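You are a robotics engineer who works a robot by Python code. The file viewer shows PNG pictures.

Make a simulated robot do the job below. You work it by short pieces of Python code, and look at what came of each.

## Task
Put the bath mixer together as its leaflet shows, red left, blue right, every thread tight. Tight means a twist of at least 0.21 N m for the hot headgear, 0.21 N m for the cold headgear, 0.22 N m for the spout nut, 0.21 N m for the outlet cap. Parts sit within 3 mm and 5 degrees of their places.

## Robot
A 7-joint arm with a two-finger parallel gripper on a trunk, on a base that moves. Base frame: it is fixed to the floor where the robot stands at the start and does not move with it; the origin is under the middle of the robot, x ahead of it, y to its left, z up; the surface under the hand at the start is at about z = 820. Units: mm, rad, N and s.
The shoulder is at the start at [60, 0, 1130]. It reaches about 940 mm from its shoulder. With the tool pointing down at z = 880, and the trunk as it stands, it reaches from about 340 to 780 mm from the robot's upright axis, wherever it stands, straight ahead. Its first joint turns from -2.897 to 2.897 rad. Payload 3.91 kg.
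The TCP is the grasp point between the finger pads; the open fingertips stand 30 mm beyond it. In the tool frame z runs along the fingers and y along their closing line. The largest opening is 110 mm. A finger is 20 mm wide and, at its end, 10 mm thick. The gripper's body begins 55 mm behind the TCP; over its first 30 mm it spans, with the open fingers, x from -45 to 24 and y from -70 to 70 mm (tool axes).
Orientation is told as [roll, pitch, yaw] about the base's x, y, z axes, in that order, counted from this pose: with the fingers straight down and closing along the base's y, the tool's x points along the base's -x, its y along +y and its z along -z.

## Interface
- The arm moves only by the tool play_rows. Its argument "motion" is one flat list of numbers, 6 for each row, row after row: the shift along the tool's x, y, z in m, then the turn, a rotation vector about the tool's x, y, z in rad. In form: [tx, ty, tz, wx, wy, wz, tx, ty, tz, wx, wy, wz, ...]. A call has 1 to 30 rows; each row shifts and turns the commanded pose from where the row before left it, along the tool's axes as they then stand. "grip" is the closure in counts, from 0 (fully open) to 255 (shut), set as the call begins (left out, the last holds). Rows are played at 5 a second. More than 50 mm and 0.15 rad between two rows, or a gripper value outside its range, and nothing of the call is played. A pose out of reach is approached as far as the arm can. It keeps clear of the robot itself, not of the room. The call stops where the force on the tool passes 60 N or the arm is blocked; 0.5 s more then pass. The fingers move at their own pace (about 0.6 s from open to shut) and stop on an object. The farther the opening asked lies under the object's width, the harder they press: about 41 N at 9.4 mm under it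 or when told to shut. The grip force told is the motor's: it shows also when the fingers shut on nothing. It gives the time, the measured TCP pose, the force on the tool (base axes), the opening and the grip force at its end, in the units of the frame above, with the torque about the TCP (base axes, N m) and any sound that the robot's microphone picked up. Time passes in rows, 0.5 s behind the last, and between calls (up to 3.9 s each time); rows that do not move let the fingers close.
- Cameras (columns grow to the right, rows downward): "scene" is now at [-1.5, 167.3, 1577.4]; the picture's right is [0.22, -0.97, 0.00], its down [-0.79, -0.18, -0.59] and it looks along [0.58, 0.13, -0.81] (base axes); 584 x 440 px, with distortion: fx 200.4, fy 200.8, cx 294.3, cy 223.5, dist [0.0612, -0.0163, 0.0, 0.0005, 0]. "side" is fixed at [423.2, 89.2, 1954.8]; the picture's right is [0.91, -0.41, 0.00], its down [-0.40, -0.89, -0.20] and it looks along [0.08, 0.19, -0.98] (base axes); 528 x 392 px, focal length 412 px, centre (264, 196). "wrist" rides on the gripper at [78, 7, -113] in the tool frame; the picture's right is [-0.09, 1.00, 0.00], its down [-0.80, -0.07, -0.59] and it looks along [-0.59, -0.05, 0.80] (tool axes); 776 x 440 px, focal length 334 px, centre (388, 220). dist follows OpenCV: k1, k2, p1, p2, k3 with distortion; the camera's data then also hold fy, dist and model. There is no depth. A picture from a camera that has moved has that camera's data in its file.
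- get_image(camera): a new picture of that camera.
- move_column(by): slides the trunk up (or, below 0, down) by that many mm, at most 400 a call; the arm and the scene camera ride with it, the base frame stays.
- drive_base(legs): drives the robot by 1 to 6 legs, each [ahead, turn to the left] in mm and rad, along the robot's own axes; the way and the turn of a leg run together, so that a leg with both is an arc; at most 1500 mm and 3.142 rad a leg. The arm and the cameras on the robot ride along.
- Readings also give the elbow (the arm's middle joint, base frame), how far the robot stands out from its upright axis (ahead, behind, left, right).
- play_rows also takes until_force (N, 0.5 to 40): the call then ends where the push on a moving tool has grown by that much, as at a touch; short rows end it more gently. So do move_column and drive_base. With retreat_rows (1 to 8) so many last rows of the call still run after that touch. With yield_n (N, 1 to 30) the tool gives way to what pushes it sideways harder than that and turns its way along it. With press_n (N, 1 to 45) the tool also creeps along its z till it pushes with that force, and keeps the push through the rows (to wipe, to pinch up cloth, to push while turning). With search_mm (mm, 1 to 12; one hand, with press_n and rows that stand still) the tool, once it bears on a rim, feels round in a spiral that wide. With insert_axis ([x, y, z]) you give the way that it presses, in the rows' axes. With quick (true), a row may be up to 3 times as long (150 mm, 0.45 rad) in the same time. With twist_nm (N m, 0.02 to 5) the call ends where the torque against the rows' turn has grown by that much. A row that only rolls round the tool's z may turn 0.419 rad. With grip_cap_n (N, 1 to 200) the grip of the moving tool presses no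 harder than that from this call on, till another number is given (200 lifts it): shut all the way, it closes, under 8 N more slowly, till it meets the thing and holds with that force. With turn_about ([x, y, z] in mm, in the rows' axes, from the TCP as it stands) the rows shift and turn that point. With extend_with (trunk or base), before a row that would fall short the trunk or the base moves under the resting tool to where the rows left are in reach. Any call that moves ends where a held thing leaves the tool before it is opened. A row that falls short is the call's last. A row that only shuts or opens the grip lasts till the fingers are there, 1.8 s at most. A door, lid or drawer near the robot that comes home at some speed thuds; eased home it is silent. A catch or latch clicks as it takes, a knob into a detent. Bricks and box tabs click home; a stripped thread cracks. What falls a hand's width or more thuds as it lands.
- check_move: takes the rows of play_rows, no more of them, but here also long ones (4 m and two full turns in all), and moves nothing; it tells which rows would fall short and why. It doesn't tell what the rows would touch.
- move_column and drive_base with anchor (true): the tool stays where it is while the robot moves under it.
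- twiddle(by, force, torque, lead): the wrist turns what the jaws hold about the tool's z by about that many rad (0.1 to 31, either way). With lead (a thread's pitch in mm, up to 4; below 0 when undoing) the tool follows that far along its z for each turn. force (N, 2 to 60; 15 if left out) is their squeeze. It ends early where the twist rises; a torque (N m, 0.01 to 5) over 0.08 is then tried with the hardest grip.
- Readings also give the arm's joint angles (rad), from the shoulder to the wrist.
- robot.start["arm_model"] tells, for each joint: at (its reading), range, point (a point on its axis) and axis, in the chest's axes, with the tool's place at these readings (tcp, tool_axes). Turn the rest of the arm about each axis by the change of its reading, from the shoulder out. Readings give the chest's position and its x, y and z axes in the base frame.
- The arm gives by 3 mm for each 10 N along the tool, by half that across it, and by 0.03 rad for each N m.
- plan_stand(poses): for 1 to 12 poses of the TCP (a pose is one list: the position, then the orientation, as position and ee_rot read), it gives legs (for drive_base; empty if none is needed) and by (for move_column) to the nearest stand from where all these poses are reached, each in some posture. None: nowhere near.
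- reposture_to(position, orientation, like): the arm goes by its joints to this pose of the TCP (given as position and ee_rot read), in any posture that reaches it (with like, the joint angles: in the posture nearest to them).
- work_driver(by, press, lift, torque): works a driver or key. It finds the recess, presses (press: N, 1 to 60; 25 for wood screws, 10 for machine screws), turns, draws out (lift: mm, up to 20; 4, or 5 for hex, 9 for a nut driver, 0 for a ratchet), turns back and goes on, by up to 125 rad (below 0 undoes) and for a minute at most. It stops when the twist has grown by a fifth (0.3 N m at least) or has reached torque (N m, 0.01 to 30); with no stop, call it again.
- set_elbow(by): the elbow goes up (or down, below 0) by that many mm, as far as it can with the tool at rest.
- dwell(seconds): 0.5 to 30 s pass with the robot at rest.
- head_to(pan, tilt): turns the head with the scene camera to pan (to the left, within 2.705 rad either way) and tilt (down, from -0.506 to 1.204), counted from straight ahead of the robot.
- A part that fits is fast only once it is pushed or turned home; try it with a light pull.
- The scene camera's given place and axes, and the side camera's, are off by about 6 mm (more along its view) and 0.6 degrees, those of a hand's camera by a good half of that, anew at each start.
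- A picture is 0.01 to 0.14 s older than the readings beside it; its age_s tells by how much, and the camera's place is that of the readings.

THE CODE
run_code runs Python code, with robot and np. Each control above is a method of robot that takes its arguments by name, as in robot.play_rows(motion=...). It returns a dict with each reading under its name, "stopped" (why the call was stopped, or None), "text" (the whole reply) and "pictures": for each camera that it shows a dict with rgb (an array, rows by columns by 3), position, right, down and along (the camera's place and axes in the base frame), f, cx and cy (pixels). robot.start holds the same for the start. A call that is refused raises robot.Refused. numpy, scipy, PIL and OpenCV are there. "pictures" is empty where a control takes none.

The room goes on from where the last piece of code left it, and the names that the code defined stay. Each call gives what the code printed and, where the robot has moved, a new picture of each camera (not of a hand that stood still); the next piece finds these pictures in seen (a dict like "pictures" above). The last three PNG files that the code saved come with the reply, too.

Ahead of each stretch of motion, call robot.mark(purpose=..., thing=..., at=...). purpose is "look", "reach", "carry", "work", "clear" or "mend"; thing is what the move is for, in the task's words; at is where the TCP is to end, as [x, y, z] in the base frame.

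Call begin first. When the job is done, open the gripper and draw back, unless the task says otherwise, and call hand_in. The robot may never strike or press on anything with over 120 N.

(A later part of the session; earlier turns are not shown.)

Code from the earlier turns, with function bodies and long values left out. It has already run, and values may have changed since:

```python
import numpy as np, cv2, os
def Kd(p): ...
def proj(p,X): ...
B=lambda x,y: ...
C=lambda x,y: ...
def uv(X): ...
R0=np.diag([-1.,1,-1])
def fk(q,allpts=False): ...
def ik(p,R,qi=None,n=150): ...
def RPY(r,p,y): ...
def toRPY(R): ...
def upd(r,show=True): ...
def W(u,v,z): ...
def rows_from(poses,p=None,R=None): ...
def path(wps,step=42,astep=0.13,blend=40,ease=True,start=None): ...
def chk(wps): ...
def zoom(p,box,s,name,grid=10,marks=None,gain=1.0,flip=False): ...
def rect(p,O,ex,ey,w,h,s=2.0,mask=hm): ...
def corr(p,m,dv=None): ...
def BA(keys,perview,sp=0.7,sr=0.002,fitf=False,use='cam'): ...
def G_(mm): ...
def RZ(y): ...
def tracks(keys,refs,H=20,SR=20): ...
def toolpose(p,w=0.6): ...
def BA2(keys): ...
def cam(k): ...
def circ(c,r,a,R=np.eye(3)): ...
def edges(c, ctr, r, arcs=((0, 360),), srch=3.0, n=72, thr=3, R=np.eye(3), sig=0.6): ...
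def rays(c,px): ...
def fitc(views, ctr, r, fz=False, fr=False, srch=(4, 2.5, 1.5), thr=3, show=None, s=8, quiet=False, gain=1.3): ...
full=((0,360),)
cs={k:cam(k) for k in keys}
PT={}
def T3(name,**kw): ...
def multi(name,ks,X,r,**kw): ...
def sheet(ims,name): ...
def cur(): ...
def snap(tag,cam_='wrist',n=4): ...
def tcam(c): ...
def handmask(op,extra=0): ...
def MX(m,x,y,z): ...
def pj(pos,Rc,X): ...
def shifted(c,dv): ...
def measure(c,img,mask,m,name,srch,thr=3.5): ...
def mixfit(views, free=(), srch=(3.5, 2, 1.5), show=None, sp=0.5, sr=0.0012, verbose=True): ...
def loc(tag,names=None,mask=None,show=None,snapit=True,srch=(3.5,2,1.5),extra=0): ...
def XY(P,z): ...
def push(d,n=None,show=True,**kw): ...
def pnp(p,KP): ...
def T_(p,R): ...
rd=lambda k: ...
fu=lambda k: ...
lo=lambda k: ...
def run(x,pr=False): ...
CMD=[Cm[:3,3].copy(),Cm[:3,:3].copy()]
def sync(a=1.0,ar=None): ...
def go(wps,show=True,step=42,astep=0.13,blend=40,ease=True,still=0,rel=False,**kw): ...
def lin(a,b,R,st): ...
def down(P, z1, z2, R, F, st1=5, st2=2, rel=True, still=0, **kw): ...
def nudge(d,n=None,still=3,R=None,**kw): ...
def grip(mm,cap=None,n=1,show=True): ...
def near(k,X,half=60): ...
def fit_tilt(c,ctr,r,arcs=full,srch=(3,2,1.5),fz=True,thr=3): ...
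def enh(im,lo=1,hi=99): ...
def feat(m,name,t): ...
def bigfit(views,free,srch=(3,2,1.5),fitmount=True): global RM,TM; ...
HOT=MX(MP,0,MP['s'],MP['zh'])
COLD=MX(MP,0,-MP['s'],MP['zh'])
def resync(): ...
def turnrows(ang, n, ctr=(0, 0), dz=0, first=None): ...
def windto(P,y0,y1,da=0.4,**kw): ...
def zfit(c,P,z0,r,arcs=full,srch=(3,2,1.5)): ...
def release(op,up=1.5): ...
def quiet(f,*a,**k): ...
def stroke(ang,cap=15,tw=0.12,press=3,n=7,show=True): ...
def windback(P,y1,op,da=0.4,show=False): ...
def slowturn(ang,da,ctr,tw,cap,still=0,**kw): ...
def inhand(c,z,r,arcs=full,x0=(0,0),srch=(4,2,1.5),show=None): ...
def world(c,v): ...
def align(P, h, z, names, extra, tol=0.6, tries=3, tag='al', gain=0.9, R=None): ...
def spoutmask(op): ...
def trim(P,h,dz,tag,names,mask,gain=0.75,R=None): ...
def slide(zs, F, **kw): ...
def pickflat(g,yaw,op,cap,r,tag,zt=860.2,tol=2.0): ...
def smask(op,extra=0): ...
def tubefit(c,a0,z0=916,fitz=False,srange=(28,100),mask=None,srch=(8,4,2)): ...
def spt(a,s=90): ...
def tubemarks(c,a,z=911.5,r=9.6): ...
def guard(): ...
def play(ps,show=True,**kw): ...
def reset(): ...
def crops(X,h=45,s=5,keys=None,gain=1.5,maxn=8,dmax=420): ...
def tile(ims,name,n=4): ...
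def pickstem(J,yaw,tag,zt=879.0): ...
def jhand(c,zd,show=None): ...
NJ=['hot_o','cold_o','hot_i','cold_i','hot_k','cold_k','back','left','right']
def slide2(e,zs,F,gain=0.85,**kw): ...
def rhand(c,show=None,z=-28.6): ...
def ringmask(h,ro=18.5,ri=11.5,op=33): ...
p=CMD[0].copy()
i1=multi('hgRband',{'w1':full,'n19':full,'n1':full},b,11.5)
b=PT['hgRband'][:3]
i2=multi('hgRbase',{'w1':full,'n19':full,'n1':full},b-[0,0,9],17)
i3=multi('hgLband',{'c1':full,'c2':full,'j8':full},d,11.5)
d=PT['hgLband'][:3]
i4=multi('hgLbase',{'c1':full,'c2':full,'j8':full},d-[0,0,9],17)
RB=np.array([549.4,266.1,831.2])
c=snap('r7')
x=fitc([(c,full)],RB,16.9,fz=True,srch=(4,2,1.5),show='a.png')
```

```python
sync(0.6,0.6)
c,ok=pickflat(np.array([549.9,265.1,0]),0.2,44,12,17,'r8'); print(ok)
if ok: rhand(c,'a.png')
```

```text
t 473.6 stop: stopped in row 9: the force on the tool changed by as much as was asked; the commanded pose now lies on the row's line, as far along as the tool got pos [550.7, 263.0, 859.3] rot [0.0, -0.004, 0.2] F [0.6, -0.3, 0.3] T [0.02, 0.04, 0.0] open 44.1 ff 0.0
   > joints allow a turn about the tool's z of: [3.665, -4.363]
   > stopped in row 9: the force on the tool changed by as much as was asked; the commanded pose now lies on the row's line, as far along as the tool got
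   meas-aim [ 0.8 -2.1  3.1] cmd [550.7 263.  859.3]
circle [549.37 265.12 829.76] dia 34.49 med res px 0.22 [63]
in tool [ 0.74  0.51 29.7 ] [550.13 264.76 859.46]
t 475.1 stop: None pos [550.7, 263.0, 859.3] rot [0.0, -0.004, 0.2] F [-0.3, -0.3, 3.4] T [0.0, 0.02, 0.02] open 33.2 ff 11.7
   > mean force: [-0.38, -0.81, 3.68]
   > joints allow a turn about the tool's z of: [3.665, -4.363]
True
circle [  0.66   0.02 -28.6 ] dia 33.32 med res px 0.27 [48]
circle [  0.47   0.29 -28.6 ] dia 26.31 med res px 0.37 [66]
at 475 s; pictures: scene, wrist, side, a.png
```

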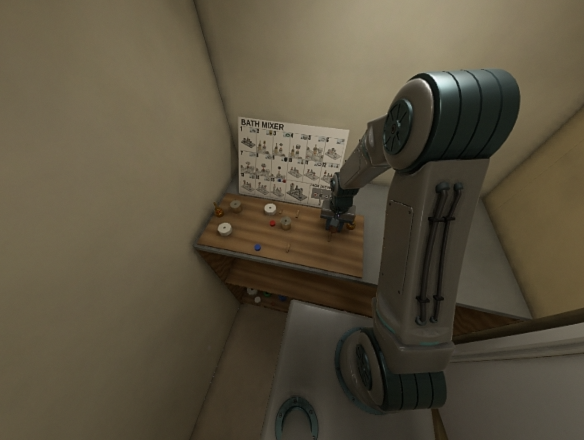

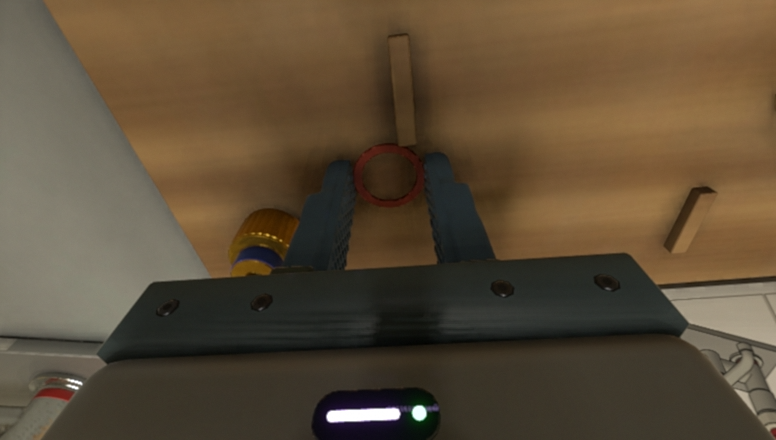

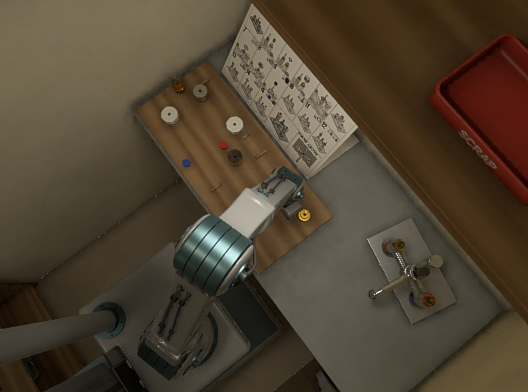

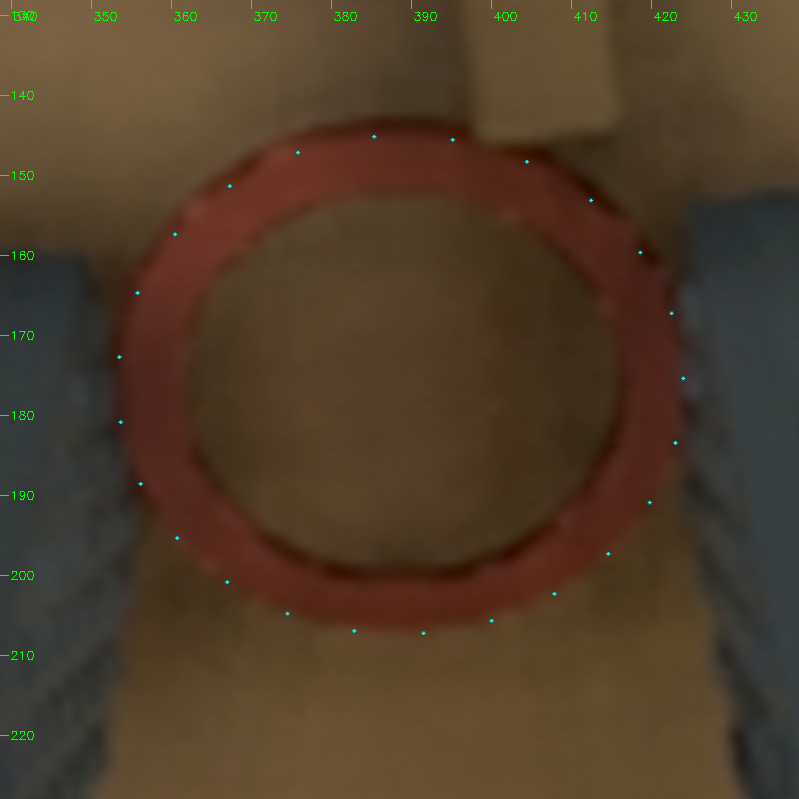

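```python
robot.mark(purpose='carry',thing='second red ring',at=[float(HOT[0]),float(HOT[1]),929.5])
p=CMD[0].copy()
r=go([(p+[3,0.7,10],RZ(0.2)),(p+[6,2,110],RZ(0.2)),(np.array([755,50,985.]),RZ(0.1)),(XY(HOT,978),RZ(0.1)),(XY(HOT,960),RZ(0.1))],blend=22)
c=snap('r9'); x,y=rhand(c,'a.png',z=-29.6); hr=np.array([(x[0]+y[0])/2,(x[1]+y[1])/2,-30.5]); mr=ringmask([hr[0],hr[1],-29.5])
NJ2=[n for n in NJ if n!='cold_k']
c=loc('r9',names=NJ2,mask=mr,snapit=False); print(hr,world(c,hr)-HOT)
sync(0,0.6)
c,e=trim(HOT,hr,940.3-c['tcp'][2],'r10',NJ2,mr,gain=0.7,R=RZ(0.1)); zoom(c,(338,120,438,220),8,'b.png',gain=1.3)
```

```text
t 478.0 stop: None pos [775.7, 27.9, 956.7] rot [0.006, 0.001, 0.106] F [0.0, -0.8, -0.5] T [0.04, 0.04, 0.01] open 33.2 ff 12.0
   > joints allow a turn about the tool's z of: [3.665, -3.491]
   meas-aim [ 2.81 -2.31 -3.3 ] [5.87 1.61 6.  ] q [0.213, 0.686, -0.089, 1.398, 0.07, 1.063, -0.194]
circle [  0.52   0.01 -29.6 ] dia 34.14 med res px 0.24 [54]
circle [  0.57   0.11 -29.6 ] dia 25.66 med res px 0.22 [72]
n 296 med px 0.21
   r9 [ 0.34  0.06  0.72  0.18  1.04 -0.62]
   tcp [775.17  28.43 958.14] rpy mrad [  5.71   2.91 106.39]
[  0.55   0.06 -30.5 ] [ 2.71 -1.5  20.84]
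   off [-1.06  0.95  5.46] tcp [771.25  31.12 942.76] F [0.1, 0.0, -0.4] rpy [-2.56 -1.18 98.48]
at 480 s; pictures: scene, wrist, side, a.png, b.png
```

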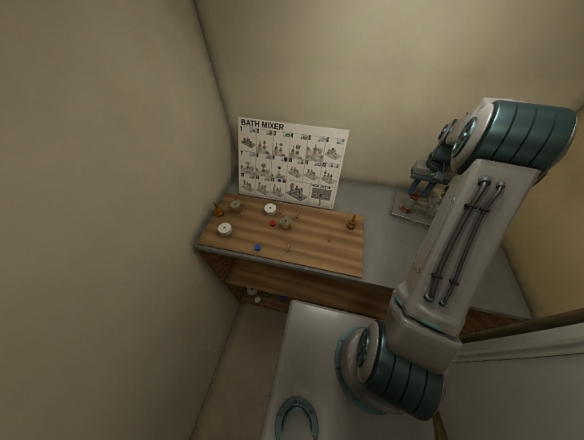

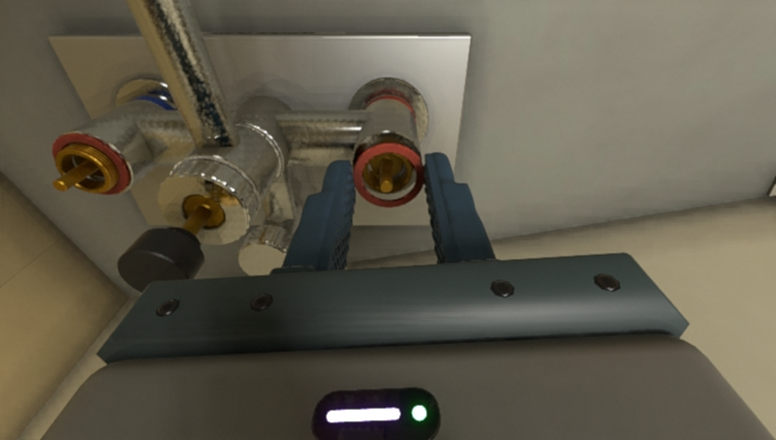

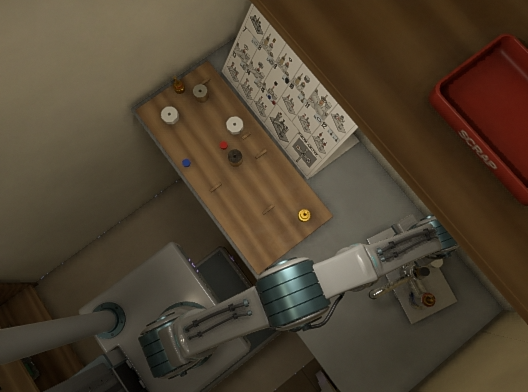

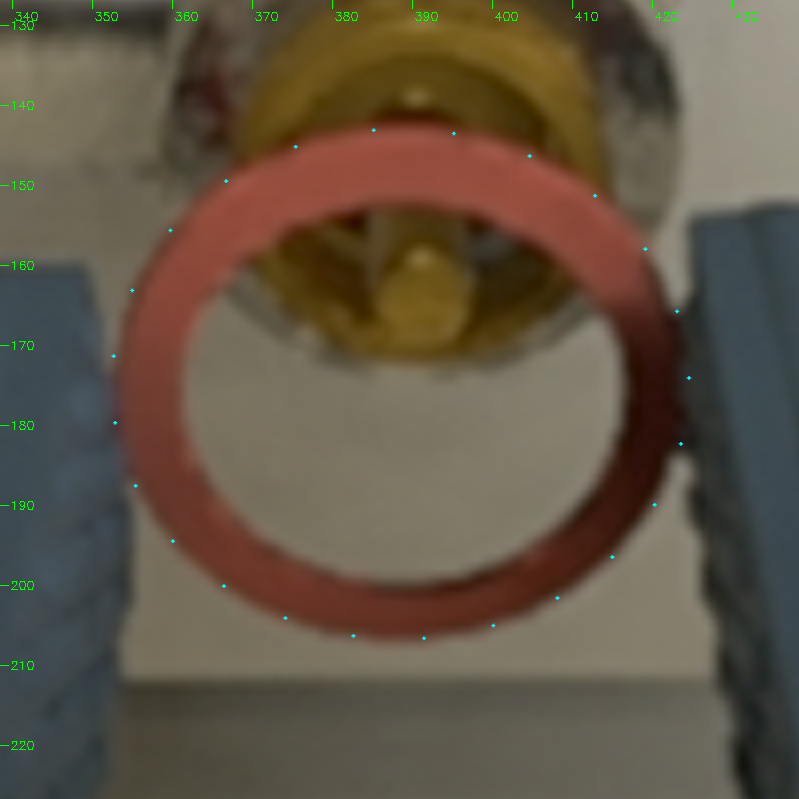

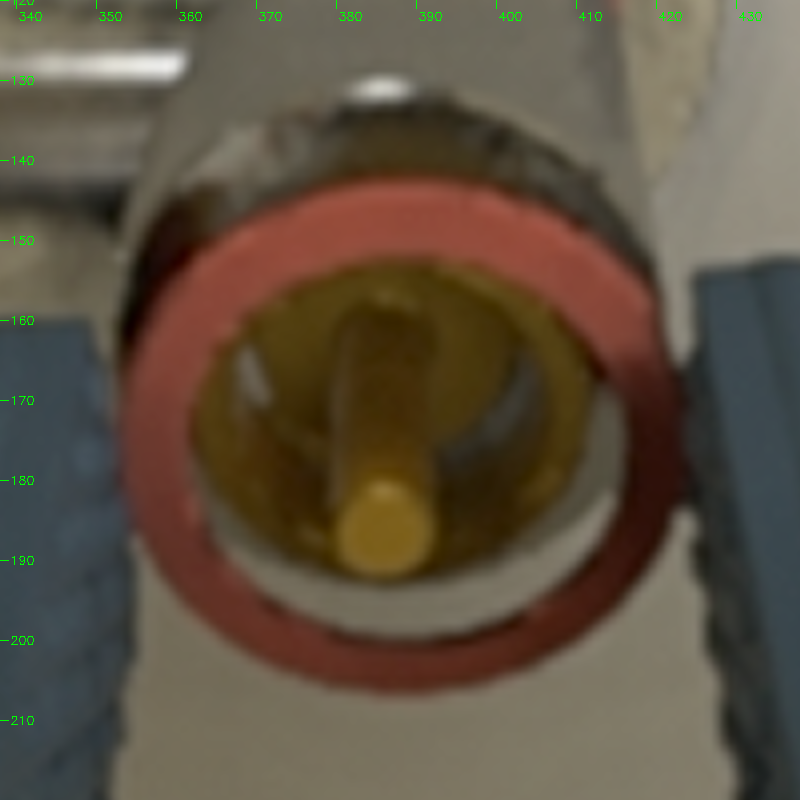

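```python
c,e=trim(HOT,hr,-3,'r11',NJ2,mr,gain=0.75)
if np.linalg.norm(e[:2])<0.9:
    r=slide2(e,[(935,1.2),(931,1.7),(925.5,1.2)],2.5,gain=0.6)
    c=loc('r12',names=NJ2,mask=mr); print(world(c,hr)-HOT); rhand(c,'a.png',z=-29.6)
```

```text
off [-0.02  0.74  2.17] tcp [772.3   30.94 939.47] F [0.4, -0.4, 0.3] rpy [-3.15 -0.69 97.46]
t 483.2 stop: stopped in row 11: the force on the tool changed by as much as was asked; the commanded pose now lies on the row's line, as far along as the tool got pos [772.8, 30.7, 929.9] rot [-0.003, -0.003, 0.097] F [0.4, -0.5, 0.6] T [-0.01, 0.01, 0.0] open 33.2 ff 11.5
   > joints allow a turn about the tool's z of: [3.665, -3.491]
   > stopped in row 11: the force on the tool changed by as much as was asked; the commanded pose now lies on the row's line, as far along as the tool got
n 272 med px 0.18
   r12 [ 0.11  0.61  0.37  0.28  1.69 -1.23]
   tcp [772.08  30.43 930.26] rpy mrad [-3.15 -0.58 97.06]
[-0.25  0.24 -7.03]
circle [  0.04  -0.07 -29.6 ] dia 34.63 med res px 0.34 [52]
circle [  0.83  -0.02 -29.6 ] dia 26.5 med res px 0.26 [54]
at 483 s; pictures: scene, wrist, side, a.png
```

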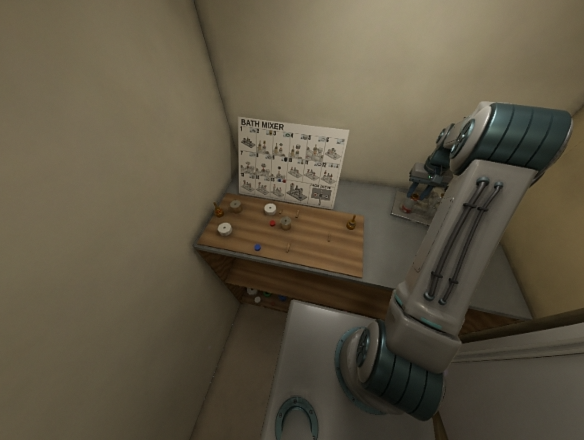

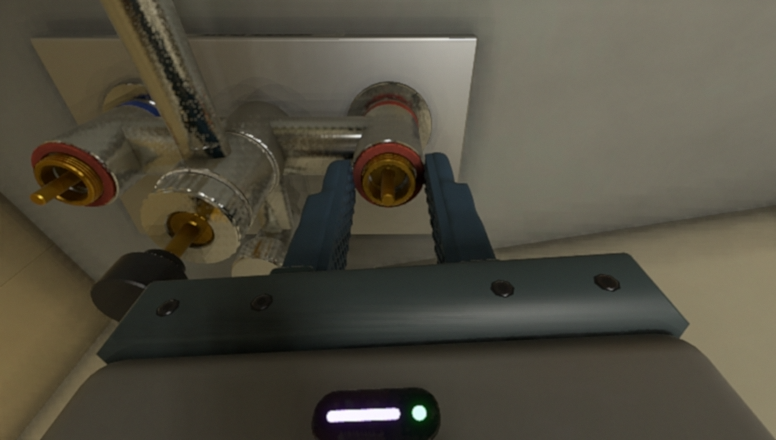

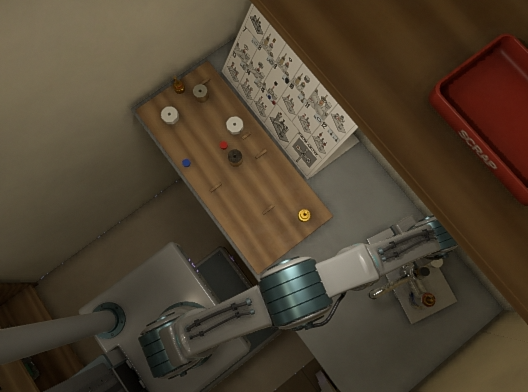

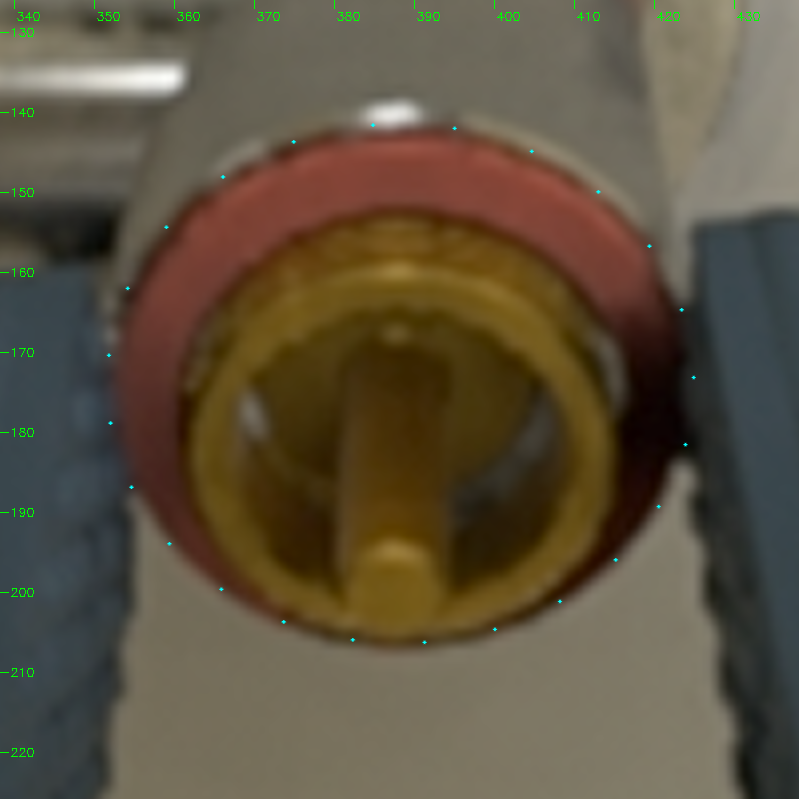

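```python
CMD[0]=cur()[0]; sync(0,0.6)
robot.mark(purpose='clear',thing='second red ring',at=[float(HOT[0]),float(HOT[1]),970])
nudge([0,0,0.3],n=1,still=0,grip=G_(43),show=False)
p=CMD[0].copy(); r=go([(p+[0,0,40],RZ(0.1))],step=20,grip=G_(46))
NJ3=['hot_o','cold_o','hot_i','cold_i','back','left','right']
c=loc('r13',names=NJ3,mask=handmask(46))
i1=multi('ringHot',{'r13':((120,240),(-110,-70),(70,110))},XY(HOT,900.5),17,fz=True,srch=(3,2,1.5)); print(PT['ringHot'][:3]-HOT)
i2=multi('ringCold',{'r13':near('r13',COLD,100),'r6':((120,240),(-110,-70),(70,110)),'r10':near('r10',COLD,100)},XY(COLD,900.5),17,srch=(3,2,1.5)); print(PT['ringCold'][:3]-COLD)
i3=multi('stemCold',{'r13':full,'r6':full,'r10':full},XY(COLD,920),2.85,srch=(3,2,1.5)); print(PT['stemCold'][:3]-COLD)
i4=multi('stemHot',{'r13':full,'r6':full,'r4':full},XY(HOT,920),2.85,srch=(3,2,1.5)); print(PT['stemHot'][:3]-HOT)
sheet([i1,i2,i3,i4],'a.png')
am=robot.start['arm_model']; print(am)
```

```text
t 484.8 stop: None pos [771.2, 30.3, 969.9] rot [-0.003, -0.003, 0.097] F [-0.1, 0.2, 0.7] T [0.0, 0.01, -0.03] open 45.8 ff 0.1
   > joints allow a turn about the tool's z of: [3.665, -3.491]
   meas-aim [-0.88 -0.13 -0.66] [-2.69 -3.28 -3.  ] q [0.204, 0.663, -0.094, 1.405, 0.063, 1.075, -0.178]
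n 331 med px 0.21
   r13 [-0.02 -0.56  0.18 -0.08  1.92 -1.03]
   tcp [771.52  29.91 969.74] rpy mrad [-3.01 -0.73 97.37]
ringHot: circle [772.77  30.69 900.5 ] dia 34.68 med res px 0.29 [38]
[-0.12  0.48 -6.3 ]
ringCold: circle [ 775.03 -120.15  898.41] dia 34.43 med res px 0.22 [41, 39, 39]
[ 0.3  -0.39 -8.39]
stemCold: circle [ 774.14 -119.93  920.08] dia 5.84 med res px 0.2 [72, 72, 69]
[-0.58 -0.17 13.28]
stemHot: circle [772.94  30.05 919.96] dia 5.86 med res px 0.2 [72, 70, 59]
[ 0.04 -0.16 13.16]
{'at': [-0.05411, 0.06301, -0.01047, 2.14728, 0.0007, 0.93131, 0.04328], 'range': [[-2.86234, 2.86234], [-1.46608, 2.05949], [-2.56563, 2.56563], [0.03491, 2.56563], [-2.86234, 2.86234], [-2.00713, 2.00713], [-3.00197, 3.00197]], 'point': [[60.0, -0.1, -159.9], [60.0, -0.1, 0.1], [67.1, 0.3, 113.8], [121.6, 2.8, 376.9], [233.9, 7.7, 340.4], [424.7, 16.0, 198.4], [424.7, 16.0, 128.4]], 'axis': [[0.0, 0.0001, -1.0], [-0.0541, 0.9985, 0.0001], [0.0629, 0.0033, 0.998], [-0.0437, 0.999, -0.0006], [0.8016, 0.0347, -0.5968], [-0.0432, 0.9991, 0.0], [0.0, 0.0, -1.0]], 'slides': [False, False, False, False, False, False, False], 'tcp': [424.7, 16.0, -6.6], 'tool_axes': [[-1.0, 0.0, 0.0], [0.0, 1.0, 0.0], [0.0, 0.0, -1.0]]}
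at 485 s; pictures: scene, wrist, side, t.png, a.png
```

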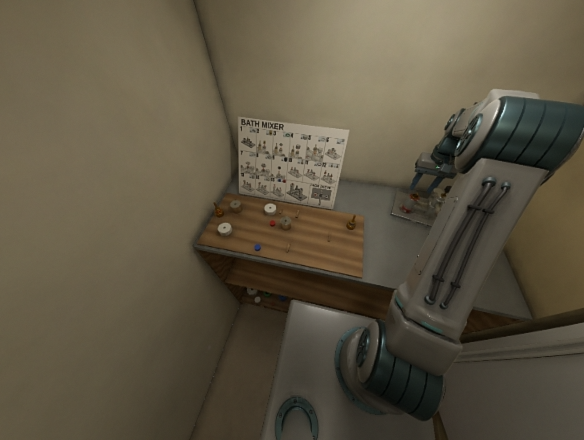

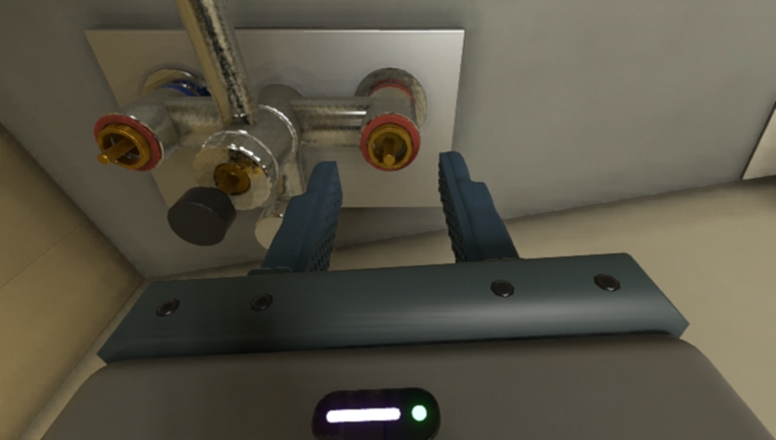

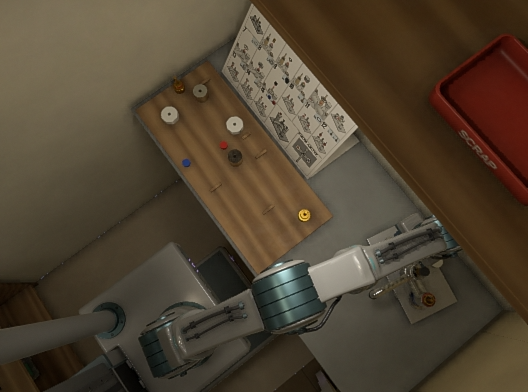

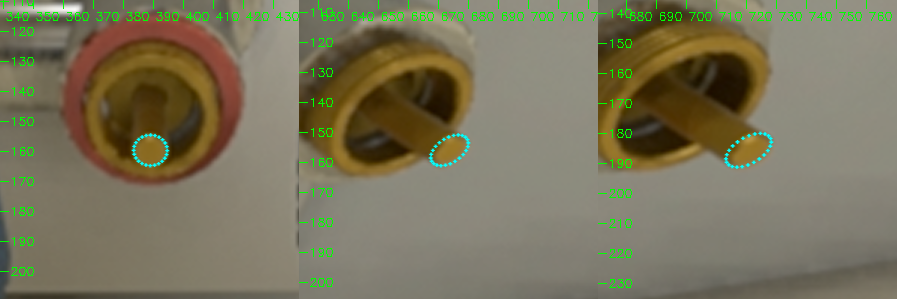

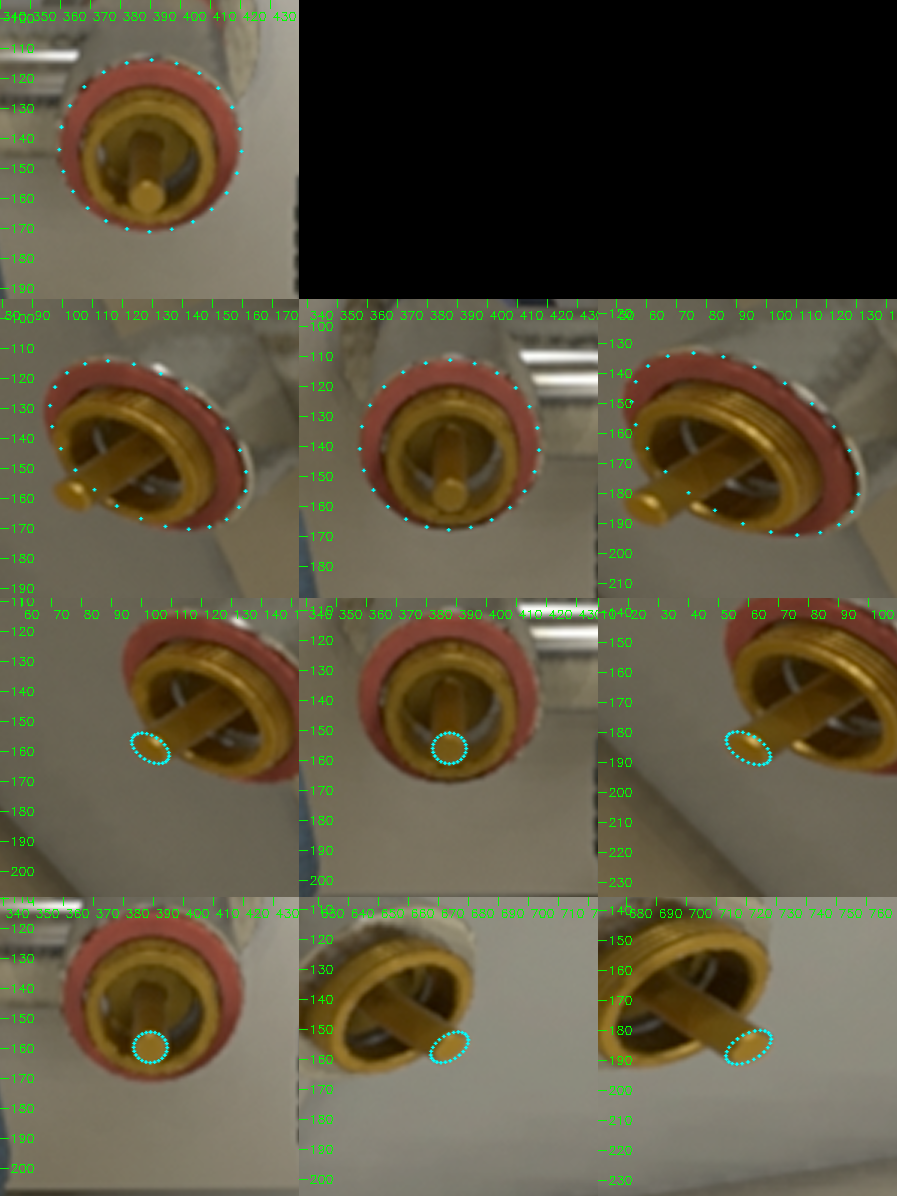

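```python
HR=np.array([592.2,206.8,861.5])
robot.mark(purpose='reach',thing='cold headgear',at=[592.2,206.8,865])
r=go([(np.array([745,55,975.]),RZ(0.1)),(XY(HR,962)+[6,-6,0],RZ(0.15)),(XY(HR,930),RZ(0.15)),(XY(HR,888),RZ(0.15))],blend=18,grip=G_(48))
c=snap('h1'); x=fitc([(c,full)],HR,11,fz=True,srch=(4,2,1.5),show='a.png'); zfit(c,x,900,3.9,srch=(5,3,1.5)); y=fitc([(c,((110,250),))],XY(x,829.6),16,fz=True,srch=(4,2,1.5),show='b.png')
```

```text
t 487.1 stop: None pos [593.3, 205.6, 886.6] rot [-0.003, 0.0, 0.144] F [0.0, 0.8, 0.0] T [-0.01, 0.0, 0.01] open 47.4 ff 0.1
   > joints allow a turn about the tool's z of: [3.84, -4.189]
   meas-aim [ 1.1 -1.2 -1.4] [-2.97 -0.44 -6.  ] q [-0.155, 0.466, -0.028, 2.053, 0.016, 0.623, 0.201]
circle [591.99 207.07 861.5 ] dia 22.37 med res px 0.3 [57]
   top if centred [592.01 206.75 898.95] dia 7.76
circle [591.21 207.01 829.6 ] dia 32.04 med res px 0.15 [14]
at 487 s; pictures: scene, wrist, side, a.png, b.png
```

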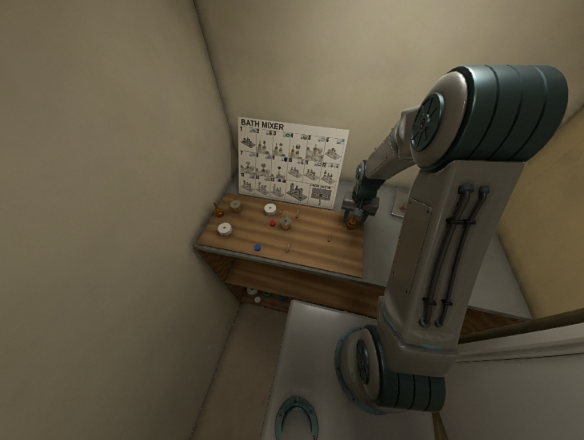

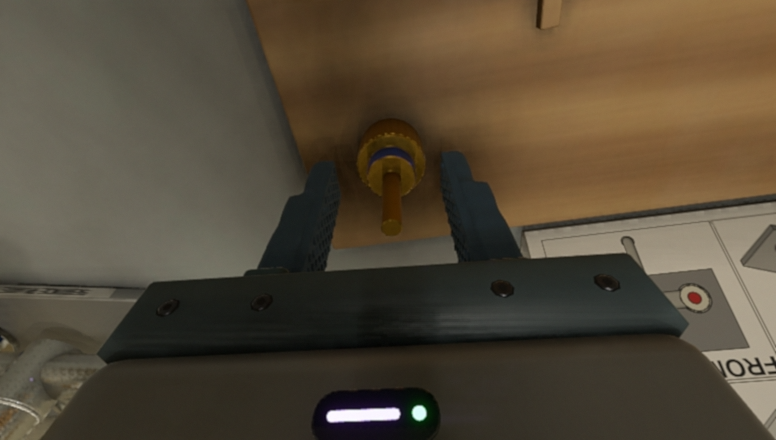

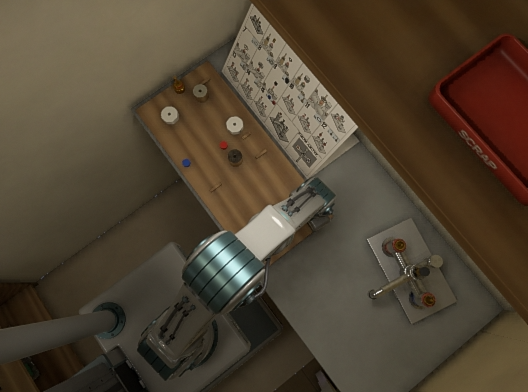

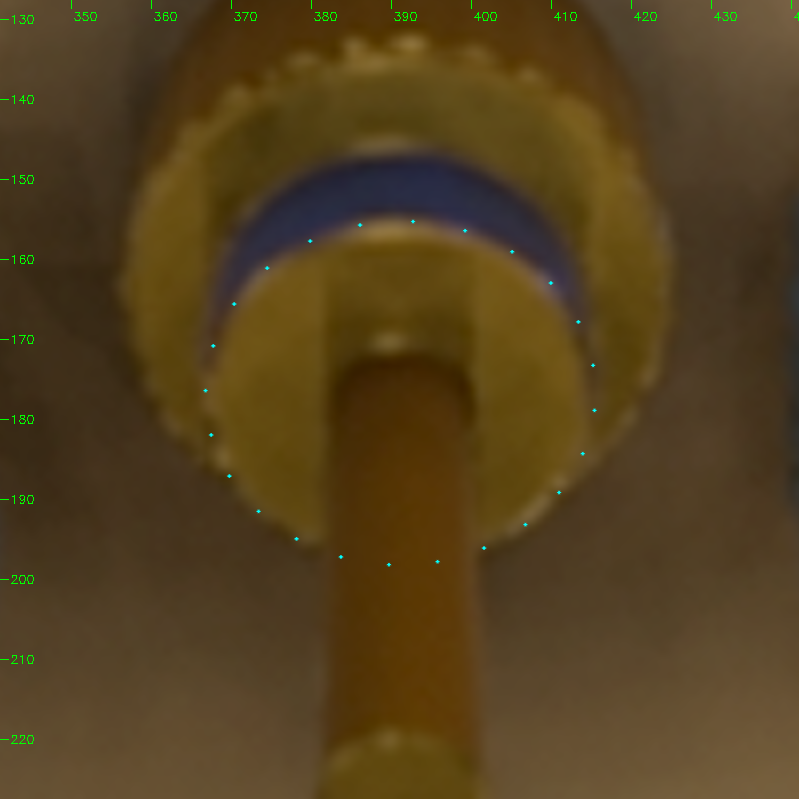

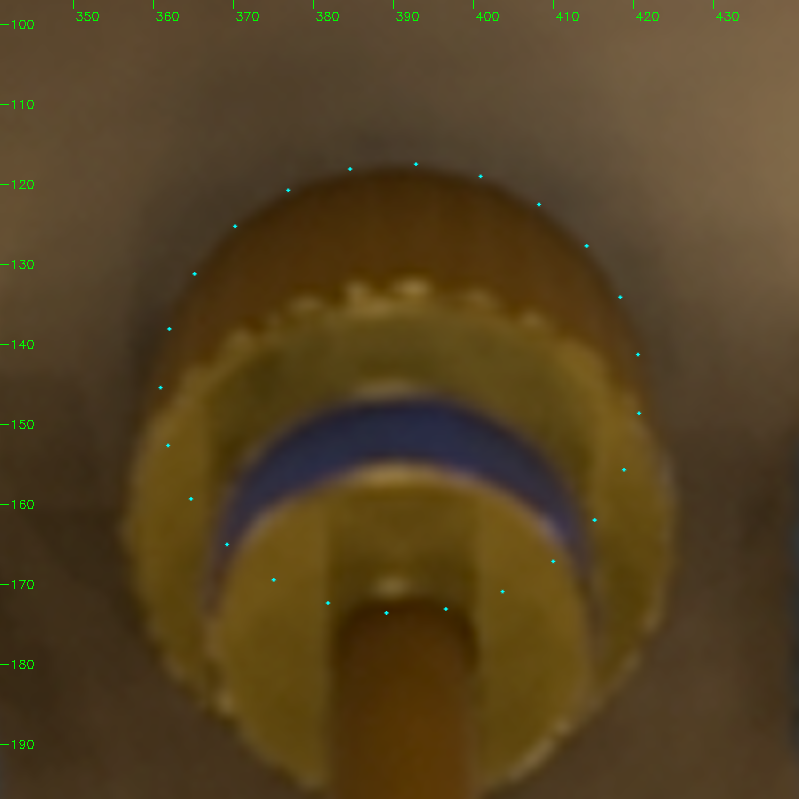

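```python
HR=np.array([591.7,207.0,861.2])
def hgfit(c,P,zb,show=None):
    # band top, base bottom (near side), for an upright headgear with its bottom at zb
    x=fitc([(c,full)],XY(P,zb+31.8),11.1,fz=True,srch=(4,2,1.5),show=show); return x
sync(0.6,0.4)
r=go([(XY(HR,876),RZ(0.15)),(XY(HR,865),RZ(0.15))],step=10,blend=5,grip=G_(42))
c=snap('h2'); x=hgfit(c,HR,829.4); d=R0@c['R'].T@(x[:3]-c['tcp']); print('in tool',d,c['tcp'])
e=np.r_[x[:2]-c['tcp'][:2],0]
assert np.linalg.norm(e)<4
if np.linalg.norm(e)>0.6: nudge(0.75*e,n=1,still=1,show=False)
nudge([0,0,0],n=1,still=1,grip=255,grip_cap_n=20)
c=snap('h3'); zb=829.4-c['tcp'][2]; x=hgfit(tcam(c),[0,0],zb,'a.png'); print(zb,c['tcp'],toRPY(c['R']))
```

```text
t 488.1 stop: None pos [592.1, 205.9, 865.3] rot [-0.003, -0.002, 0.15] F [0.9, 0.1, -0.8] T [-0.03, 0.0, 0.01] open 41.8 ff 0.1
   > joints allow a turn about the tool's z of: [3.84, -4.189]
   meas-aim [ 0.4 -1.1  0.3] [-2.67 -2.43 -0.  ] q [-0.155, 0.506, -0.024, 2.068, 0.017, 0.565, 0.197]
circle [594.23 207.16 861.2 ] dia 22.48 med res px 0.27 [58]
in tool [ 1.5   0.37 -4.19] [592.79 206.57 865.39]
t 489.6 stop: None pos [592.2, 206.4, 865.2] rot [-0.001, -0.002, 0.15] F [-0.8, -0.2, -0.1] T [0.03, 0.02, 0.02] open 31.4 ff 19.5
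   > mean force: [0.1, -0.25, 0.22]
   > joints allow a turn about the tool's z of: [3.84, -4.189]
circle [ 0.82  0.05 -4.45] dia 22.67 med res px 0.28 [57]
-36.254201892363085 [592.75 206.8  865.65] [-0.   -0.    0.15]
at 490 s; pictures: scene, wrist, side, a.png
```

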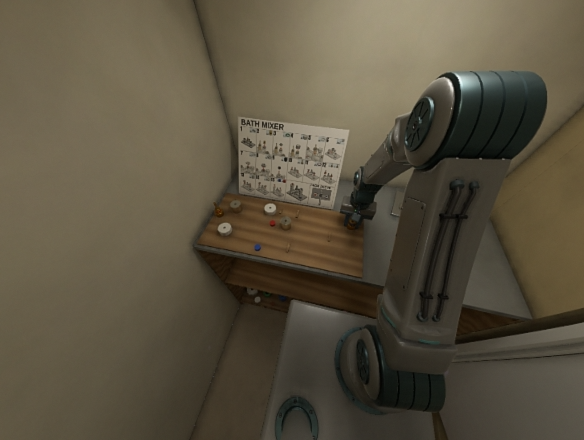

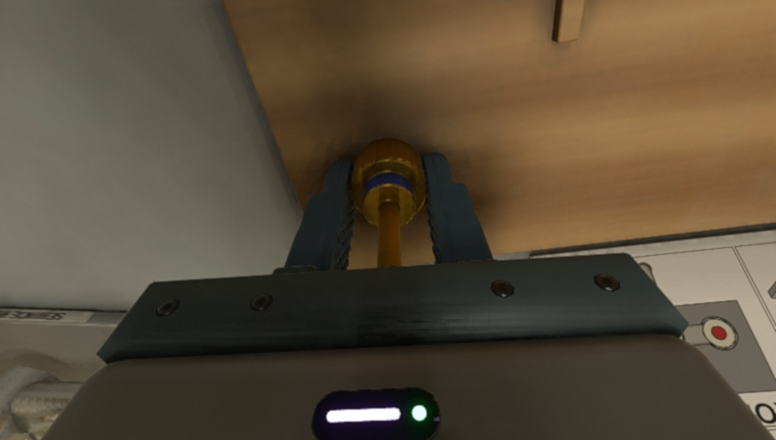

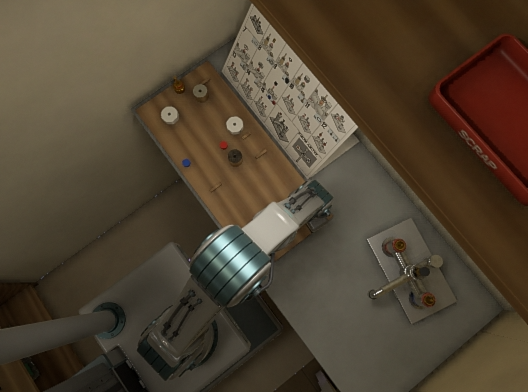

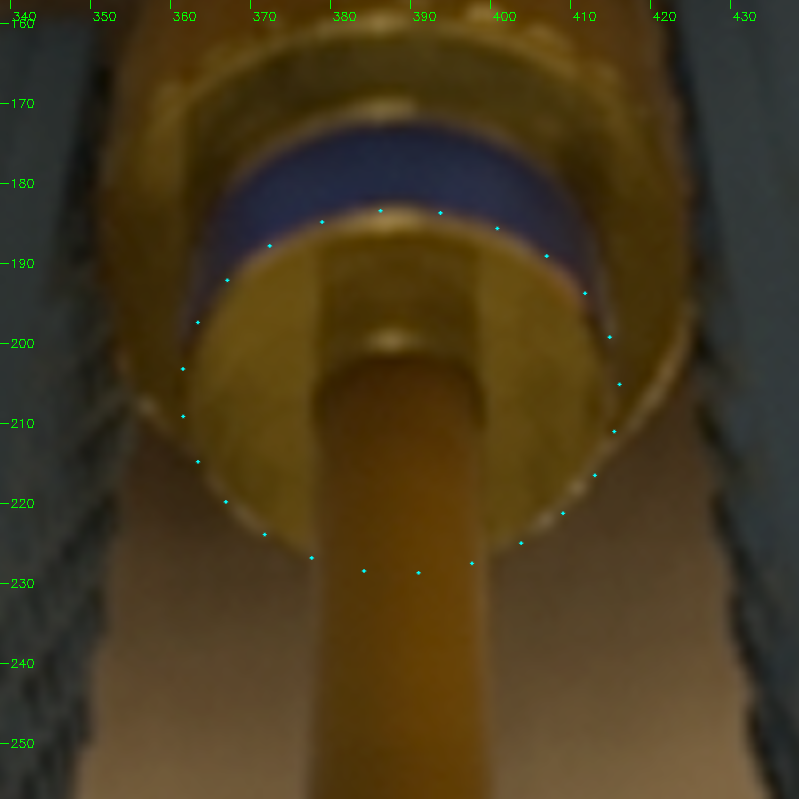

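```python
robot.mark(purpose='carry',thing='cold headgear',at=[float(COLD[0]),float(COLD[1]),942])
p=CMD[0].copy()
r=go([(p+[0,0,55],RZ(0.15)),(np.array([615,150,975.]),RZ(0.14)),(np.array([718,-112,995.]),RZ(0.1)),(XY(COLD,988),RZ(0.1)),(XY(COLD,968),RZ(0.1))],blend=22)
mh=handmask(32,(17.5,-37,-10))
c=snap('h4'); t=tcam(c); x=hgfit(t,[0.8,0],zb); y=fitc([(t,((115,245),))],[0.8,0,zb],16,fz=True,fr=True,srch=(3,2,1.5),show='a.png')
hh=np.array([y[0],0,zb])
c=loc('h4',names=NJ3,mask=mh,snapit=False,show='b.png'); print(world(c,hh)-COLD)
```

```text
t 492.7 stop: None pos [775.1, -119.1, 966.7] rot [0.003, 0.002, 0.104] F [0.5, 1.0, -1.7] T [0.03, -0.01, 0.02] open 31.4 ff 19.5
   > joints allow a turn about the tool's z of: [3.84, -3.142]
   meas-aim [ 0.37  0.66 -1.3 ] [2.78 2.3  4.  ] q [0.429, 0.742, -0.14, 1.267, 0.105, 1.143, -0.45]
circle [ 0.59 -0.09 -4.45] dia 22.22 med res px 0.19 [55]
circle [  0.05  -0.69 -36.25] dia 32.0 med res px 0.42 [19]
n 261 med px 0.27
   h4 [ 0.49 -0.11 -0.01  0.11  0.01 -1.17]
   tcp [ 774.6  -119.07  967.55] rpy mrad [  2.51   3.14 102.17]
[-0.2   0.78 24.49]
at 493 s; pictures: scene, wrist, side, a.png, b.png
```

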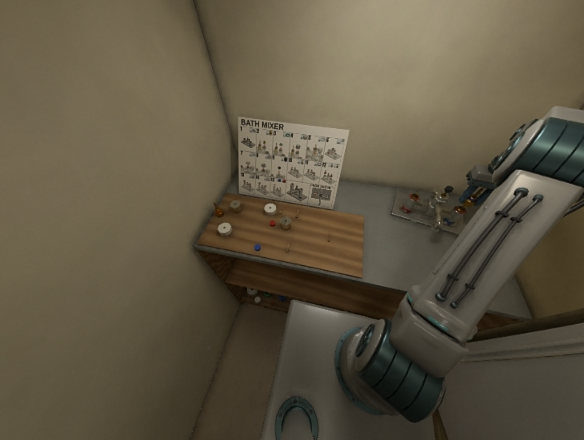

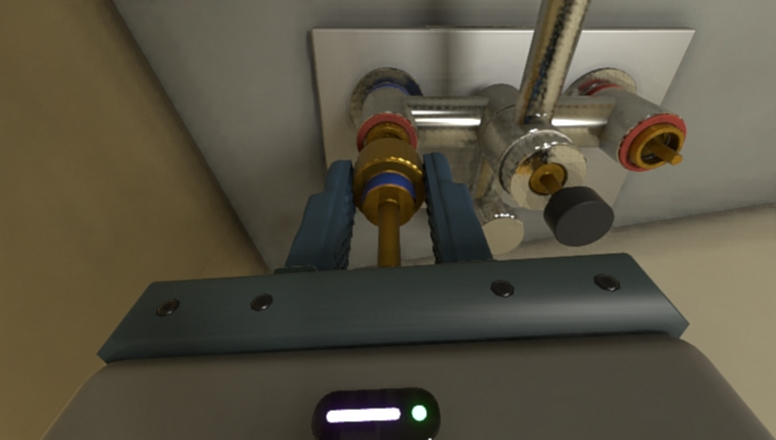

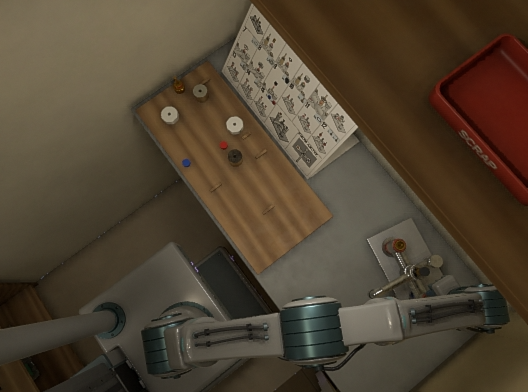

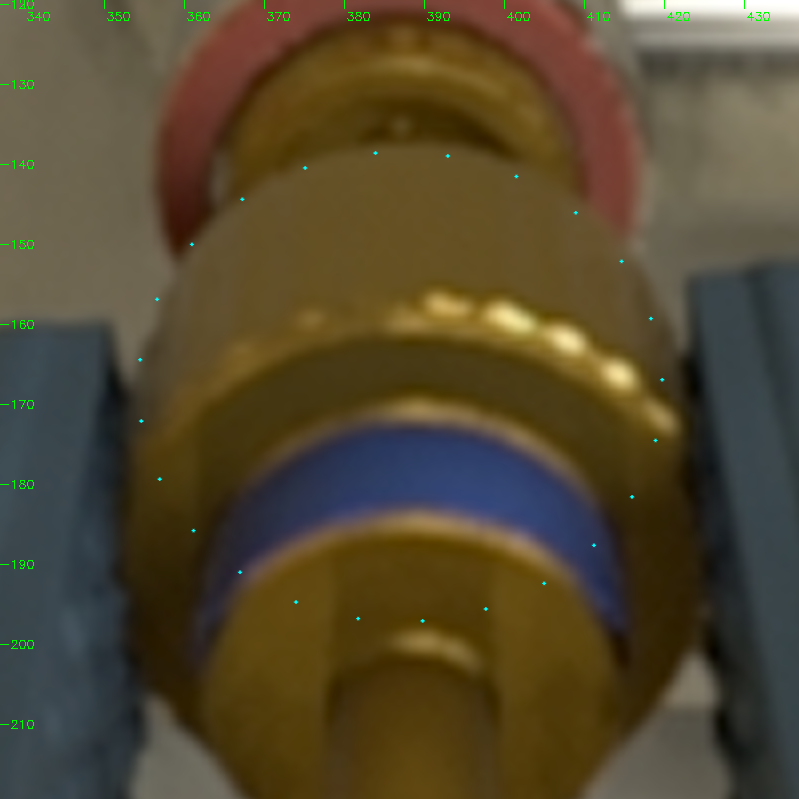

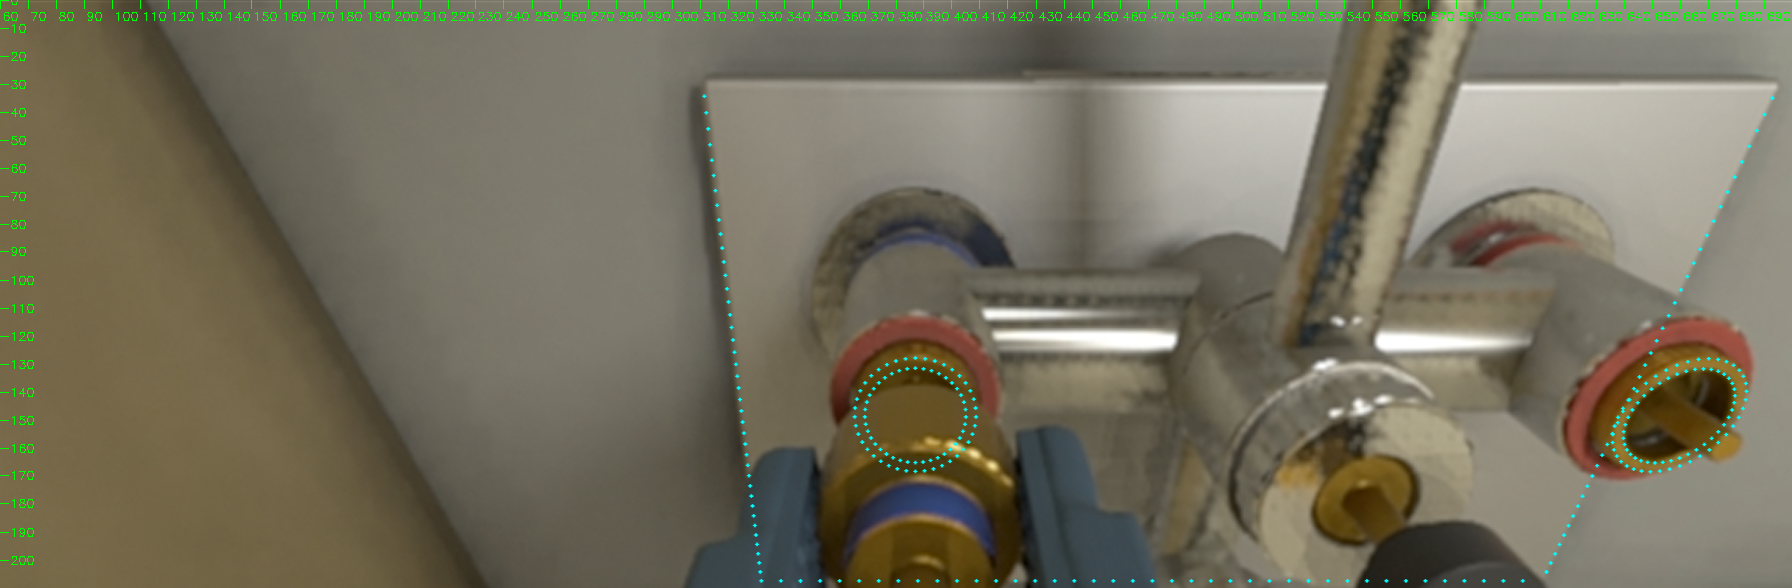

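```python
hh=np.array([-0.1,0,zb]); e=world(c,hh)-COLD
r=slide2(e,[(958,4),(946.5,2.5)],3,gain=0.6)
c=loc('h5',names=NJ3,mask=mh); e=world(c,hh)-COLD; print(e); zoom(c,(338,110,438,210),8,'a.png',gain=1.3)
```

```text
t 495.1 stop: None pos [775.5, -118.8, 946.8] rot [0.002, 0.003, 0.103] F [0.0, 0.1, -1.2] T [0.02, -0.04, -0.01] open 31.4 ff 19.6
   > joints allow a turn about the tool's z of: [3.84, -3.142]
n 232 med px 0.29
   h5 [-0.57  1.04 -0.11  0.31  0.6   0.13]
   tcp [ 775.29 -118.83  945.96] rpy mrad [  1.8    4.26 103.33]
[0.3  0.97 2.91]
at 495 s; pictures: scene, wrist, side, a.png
```

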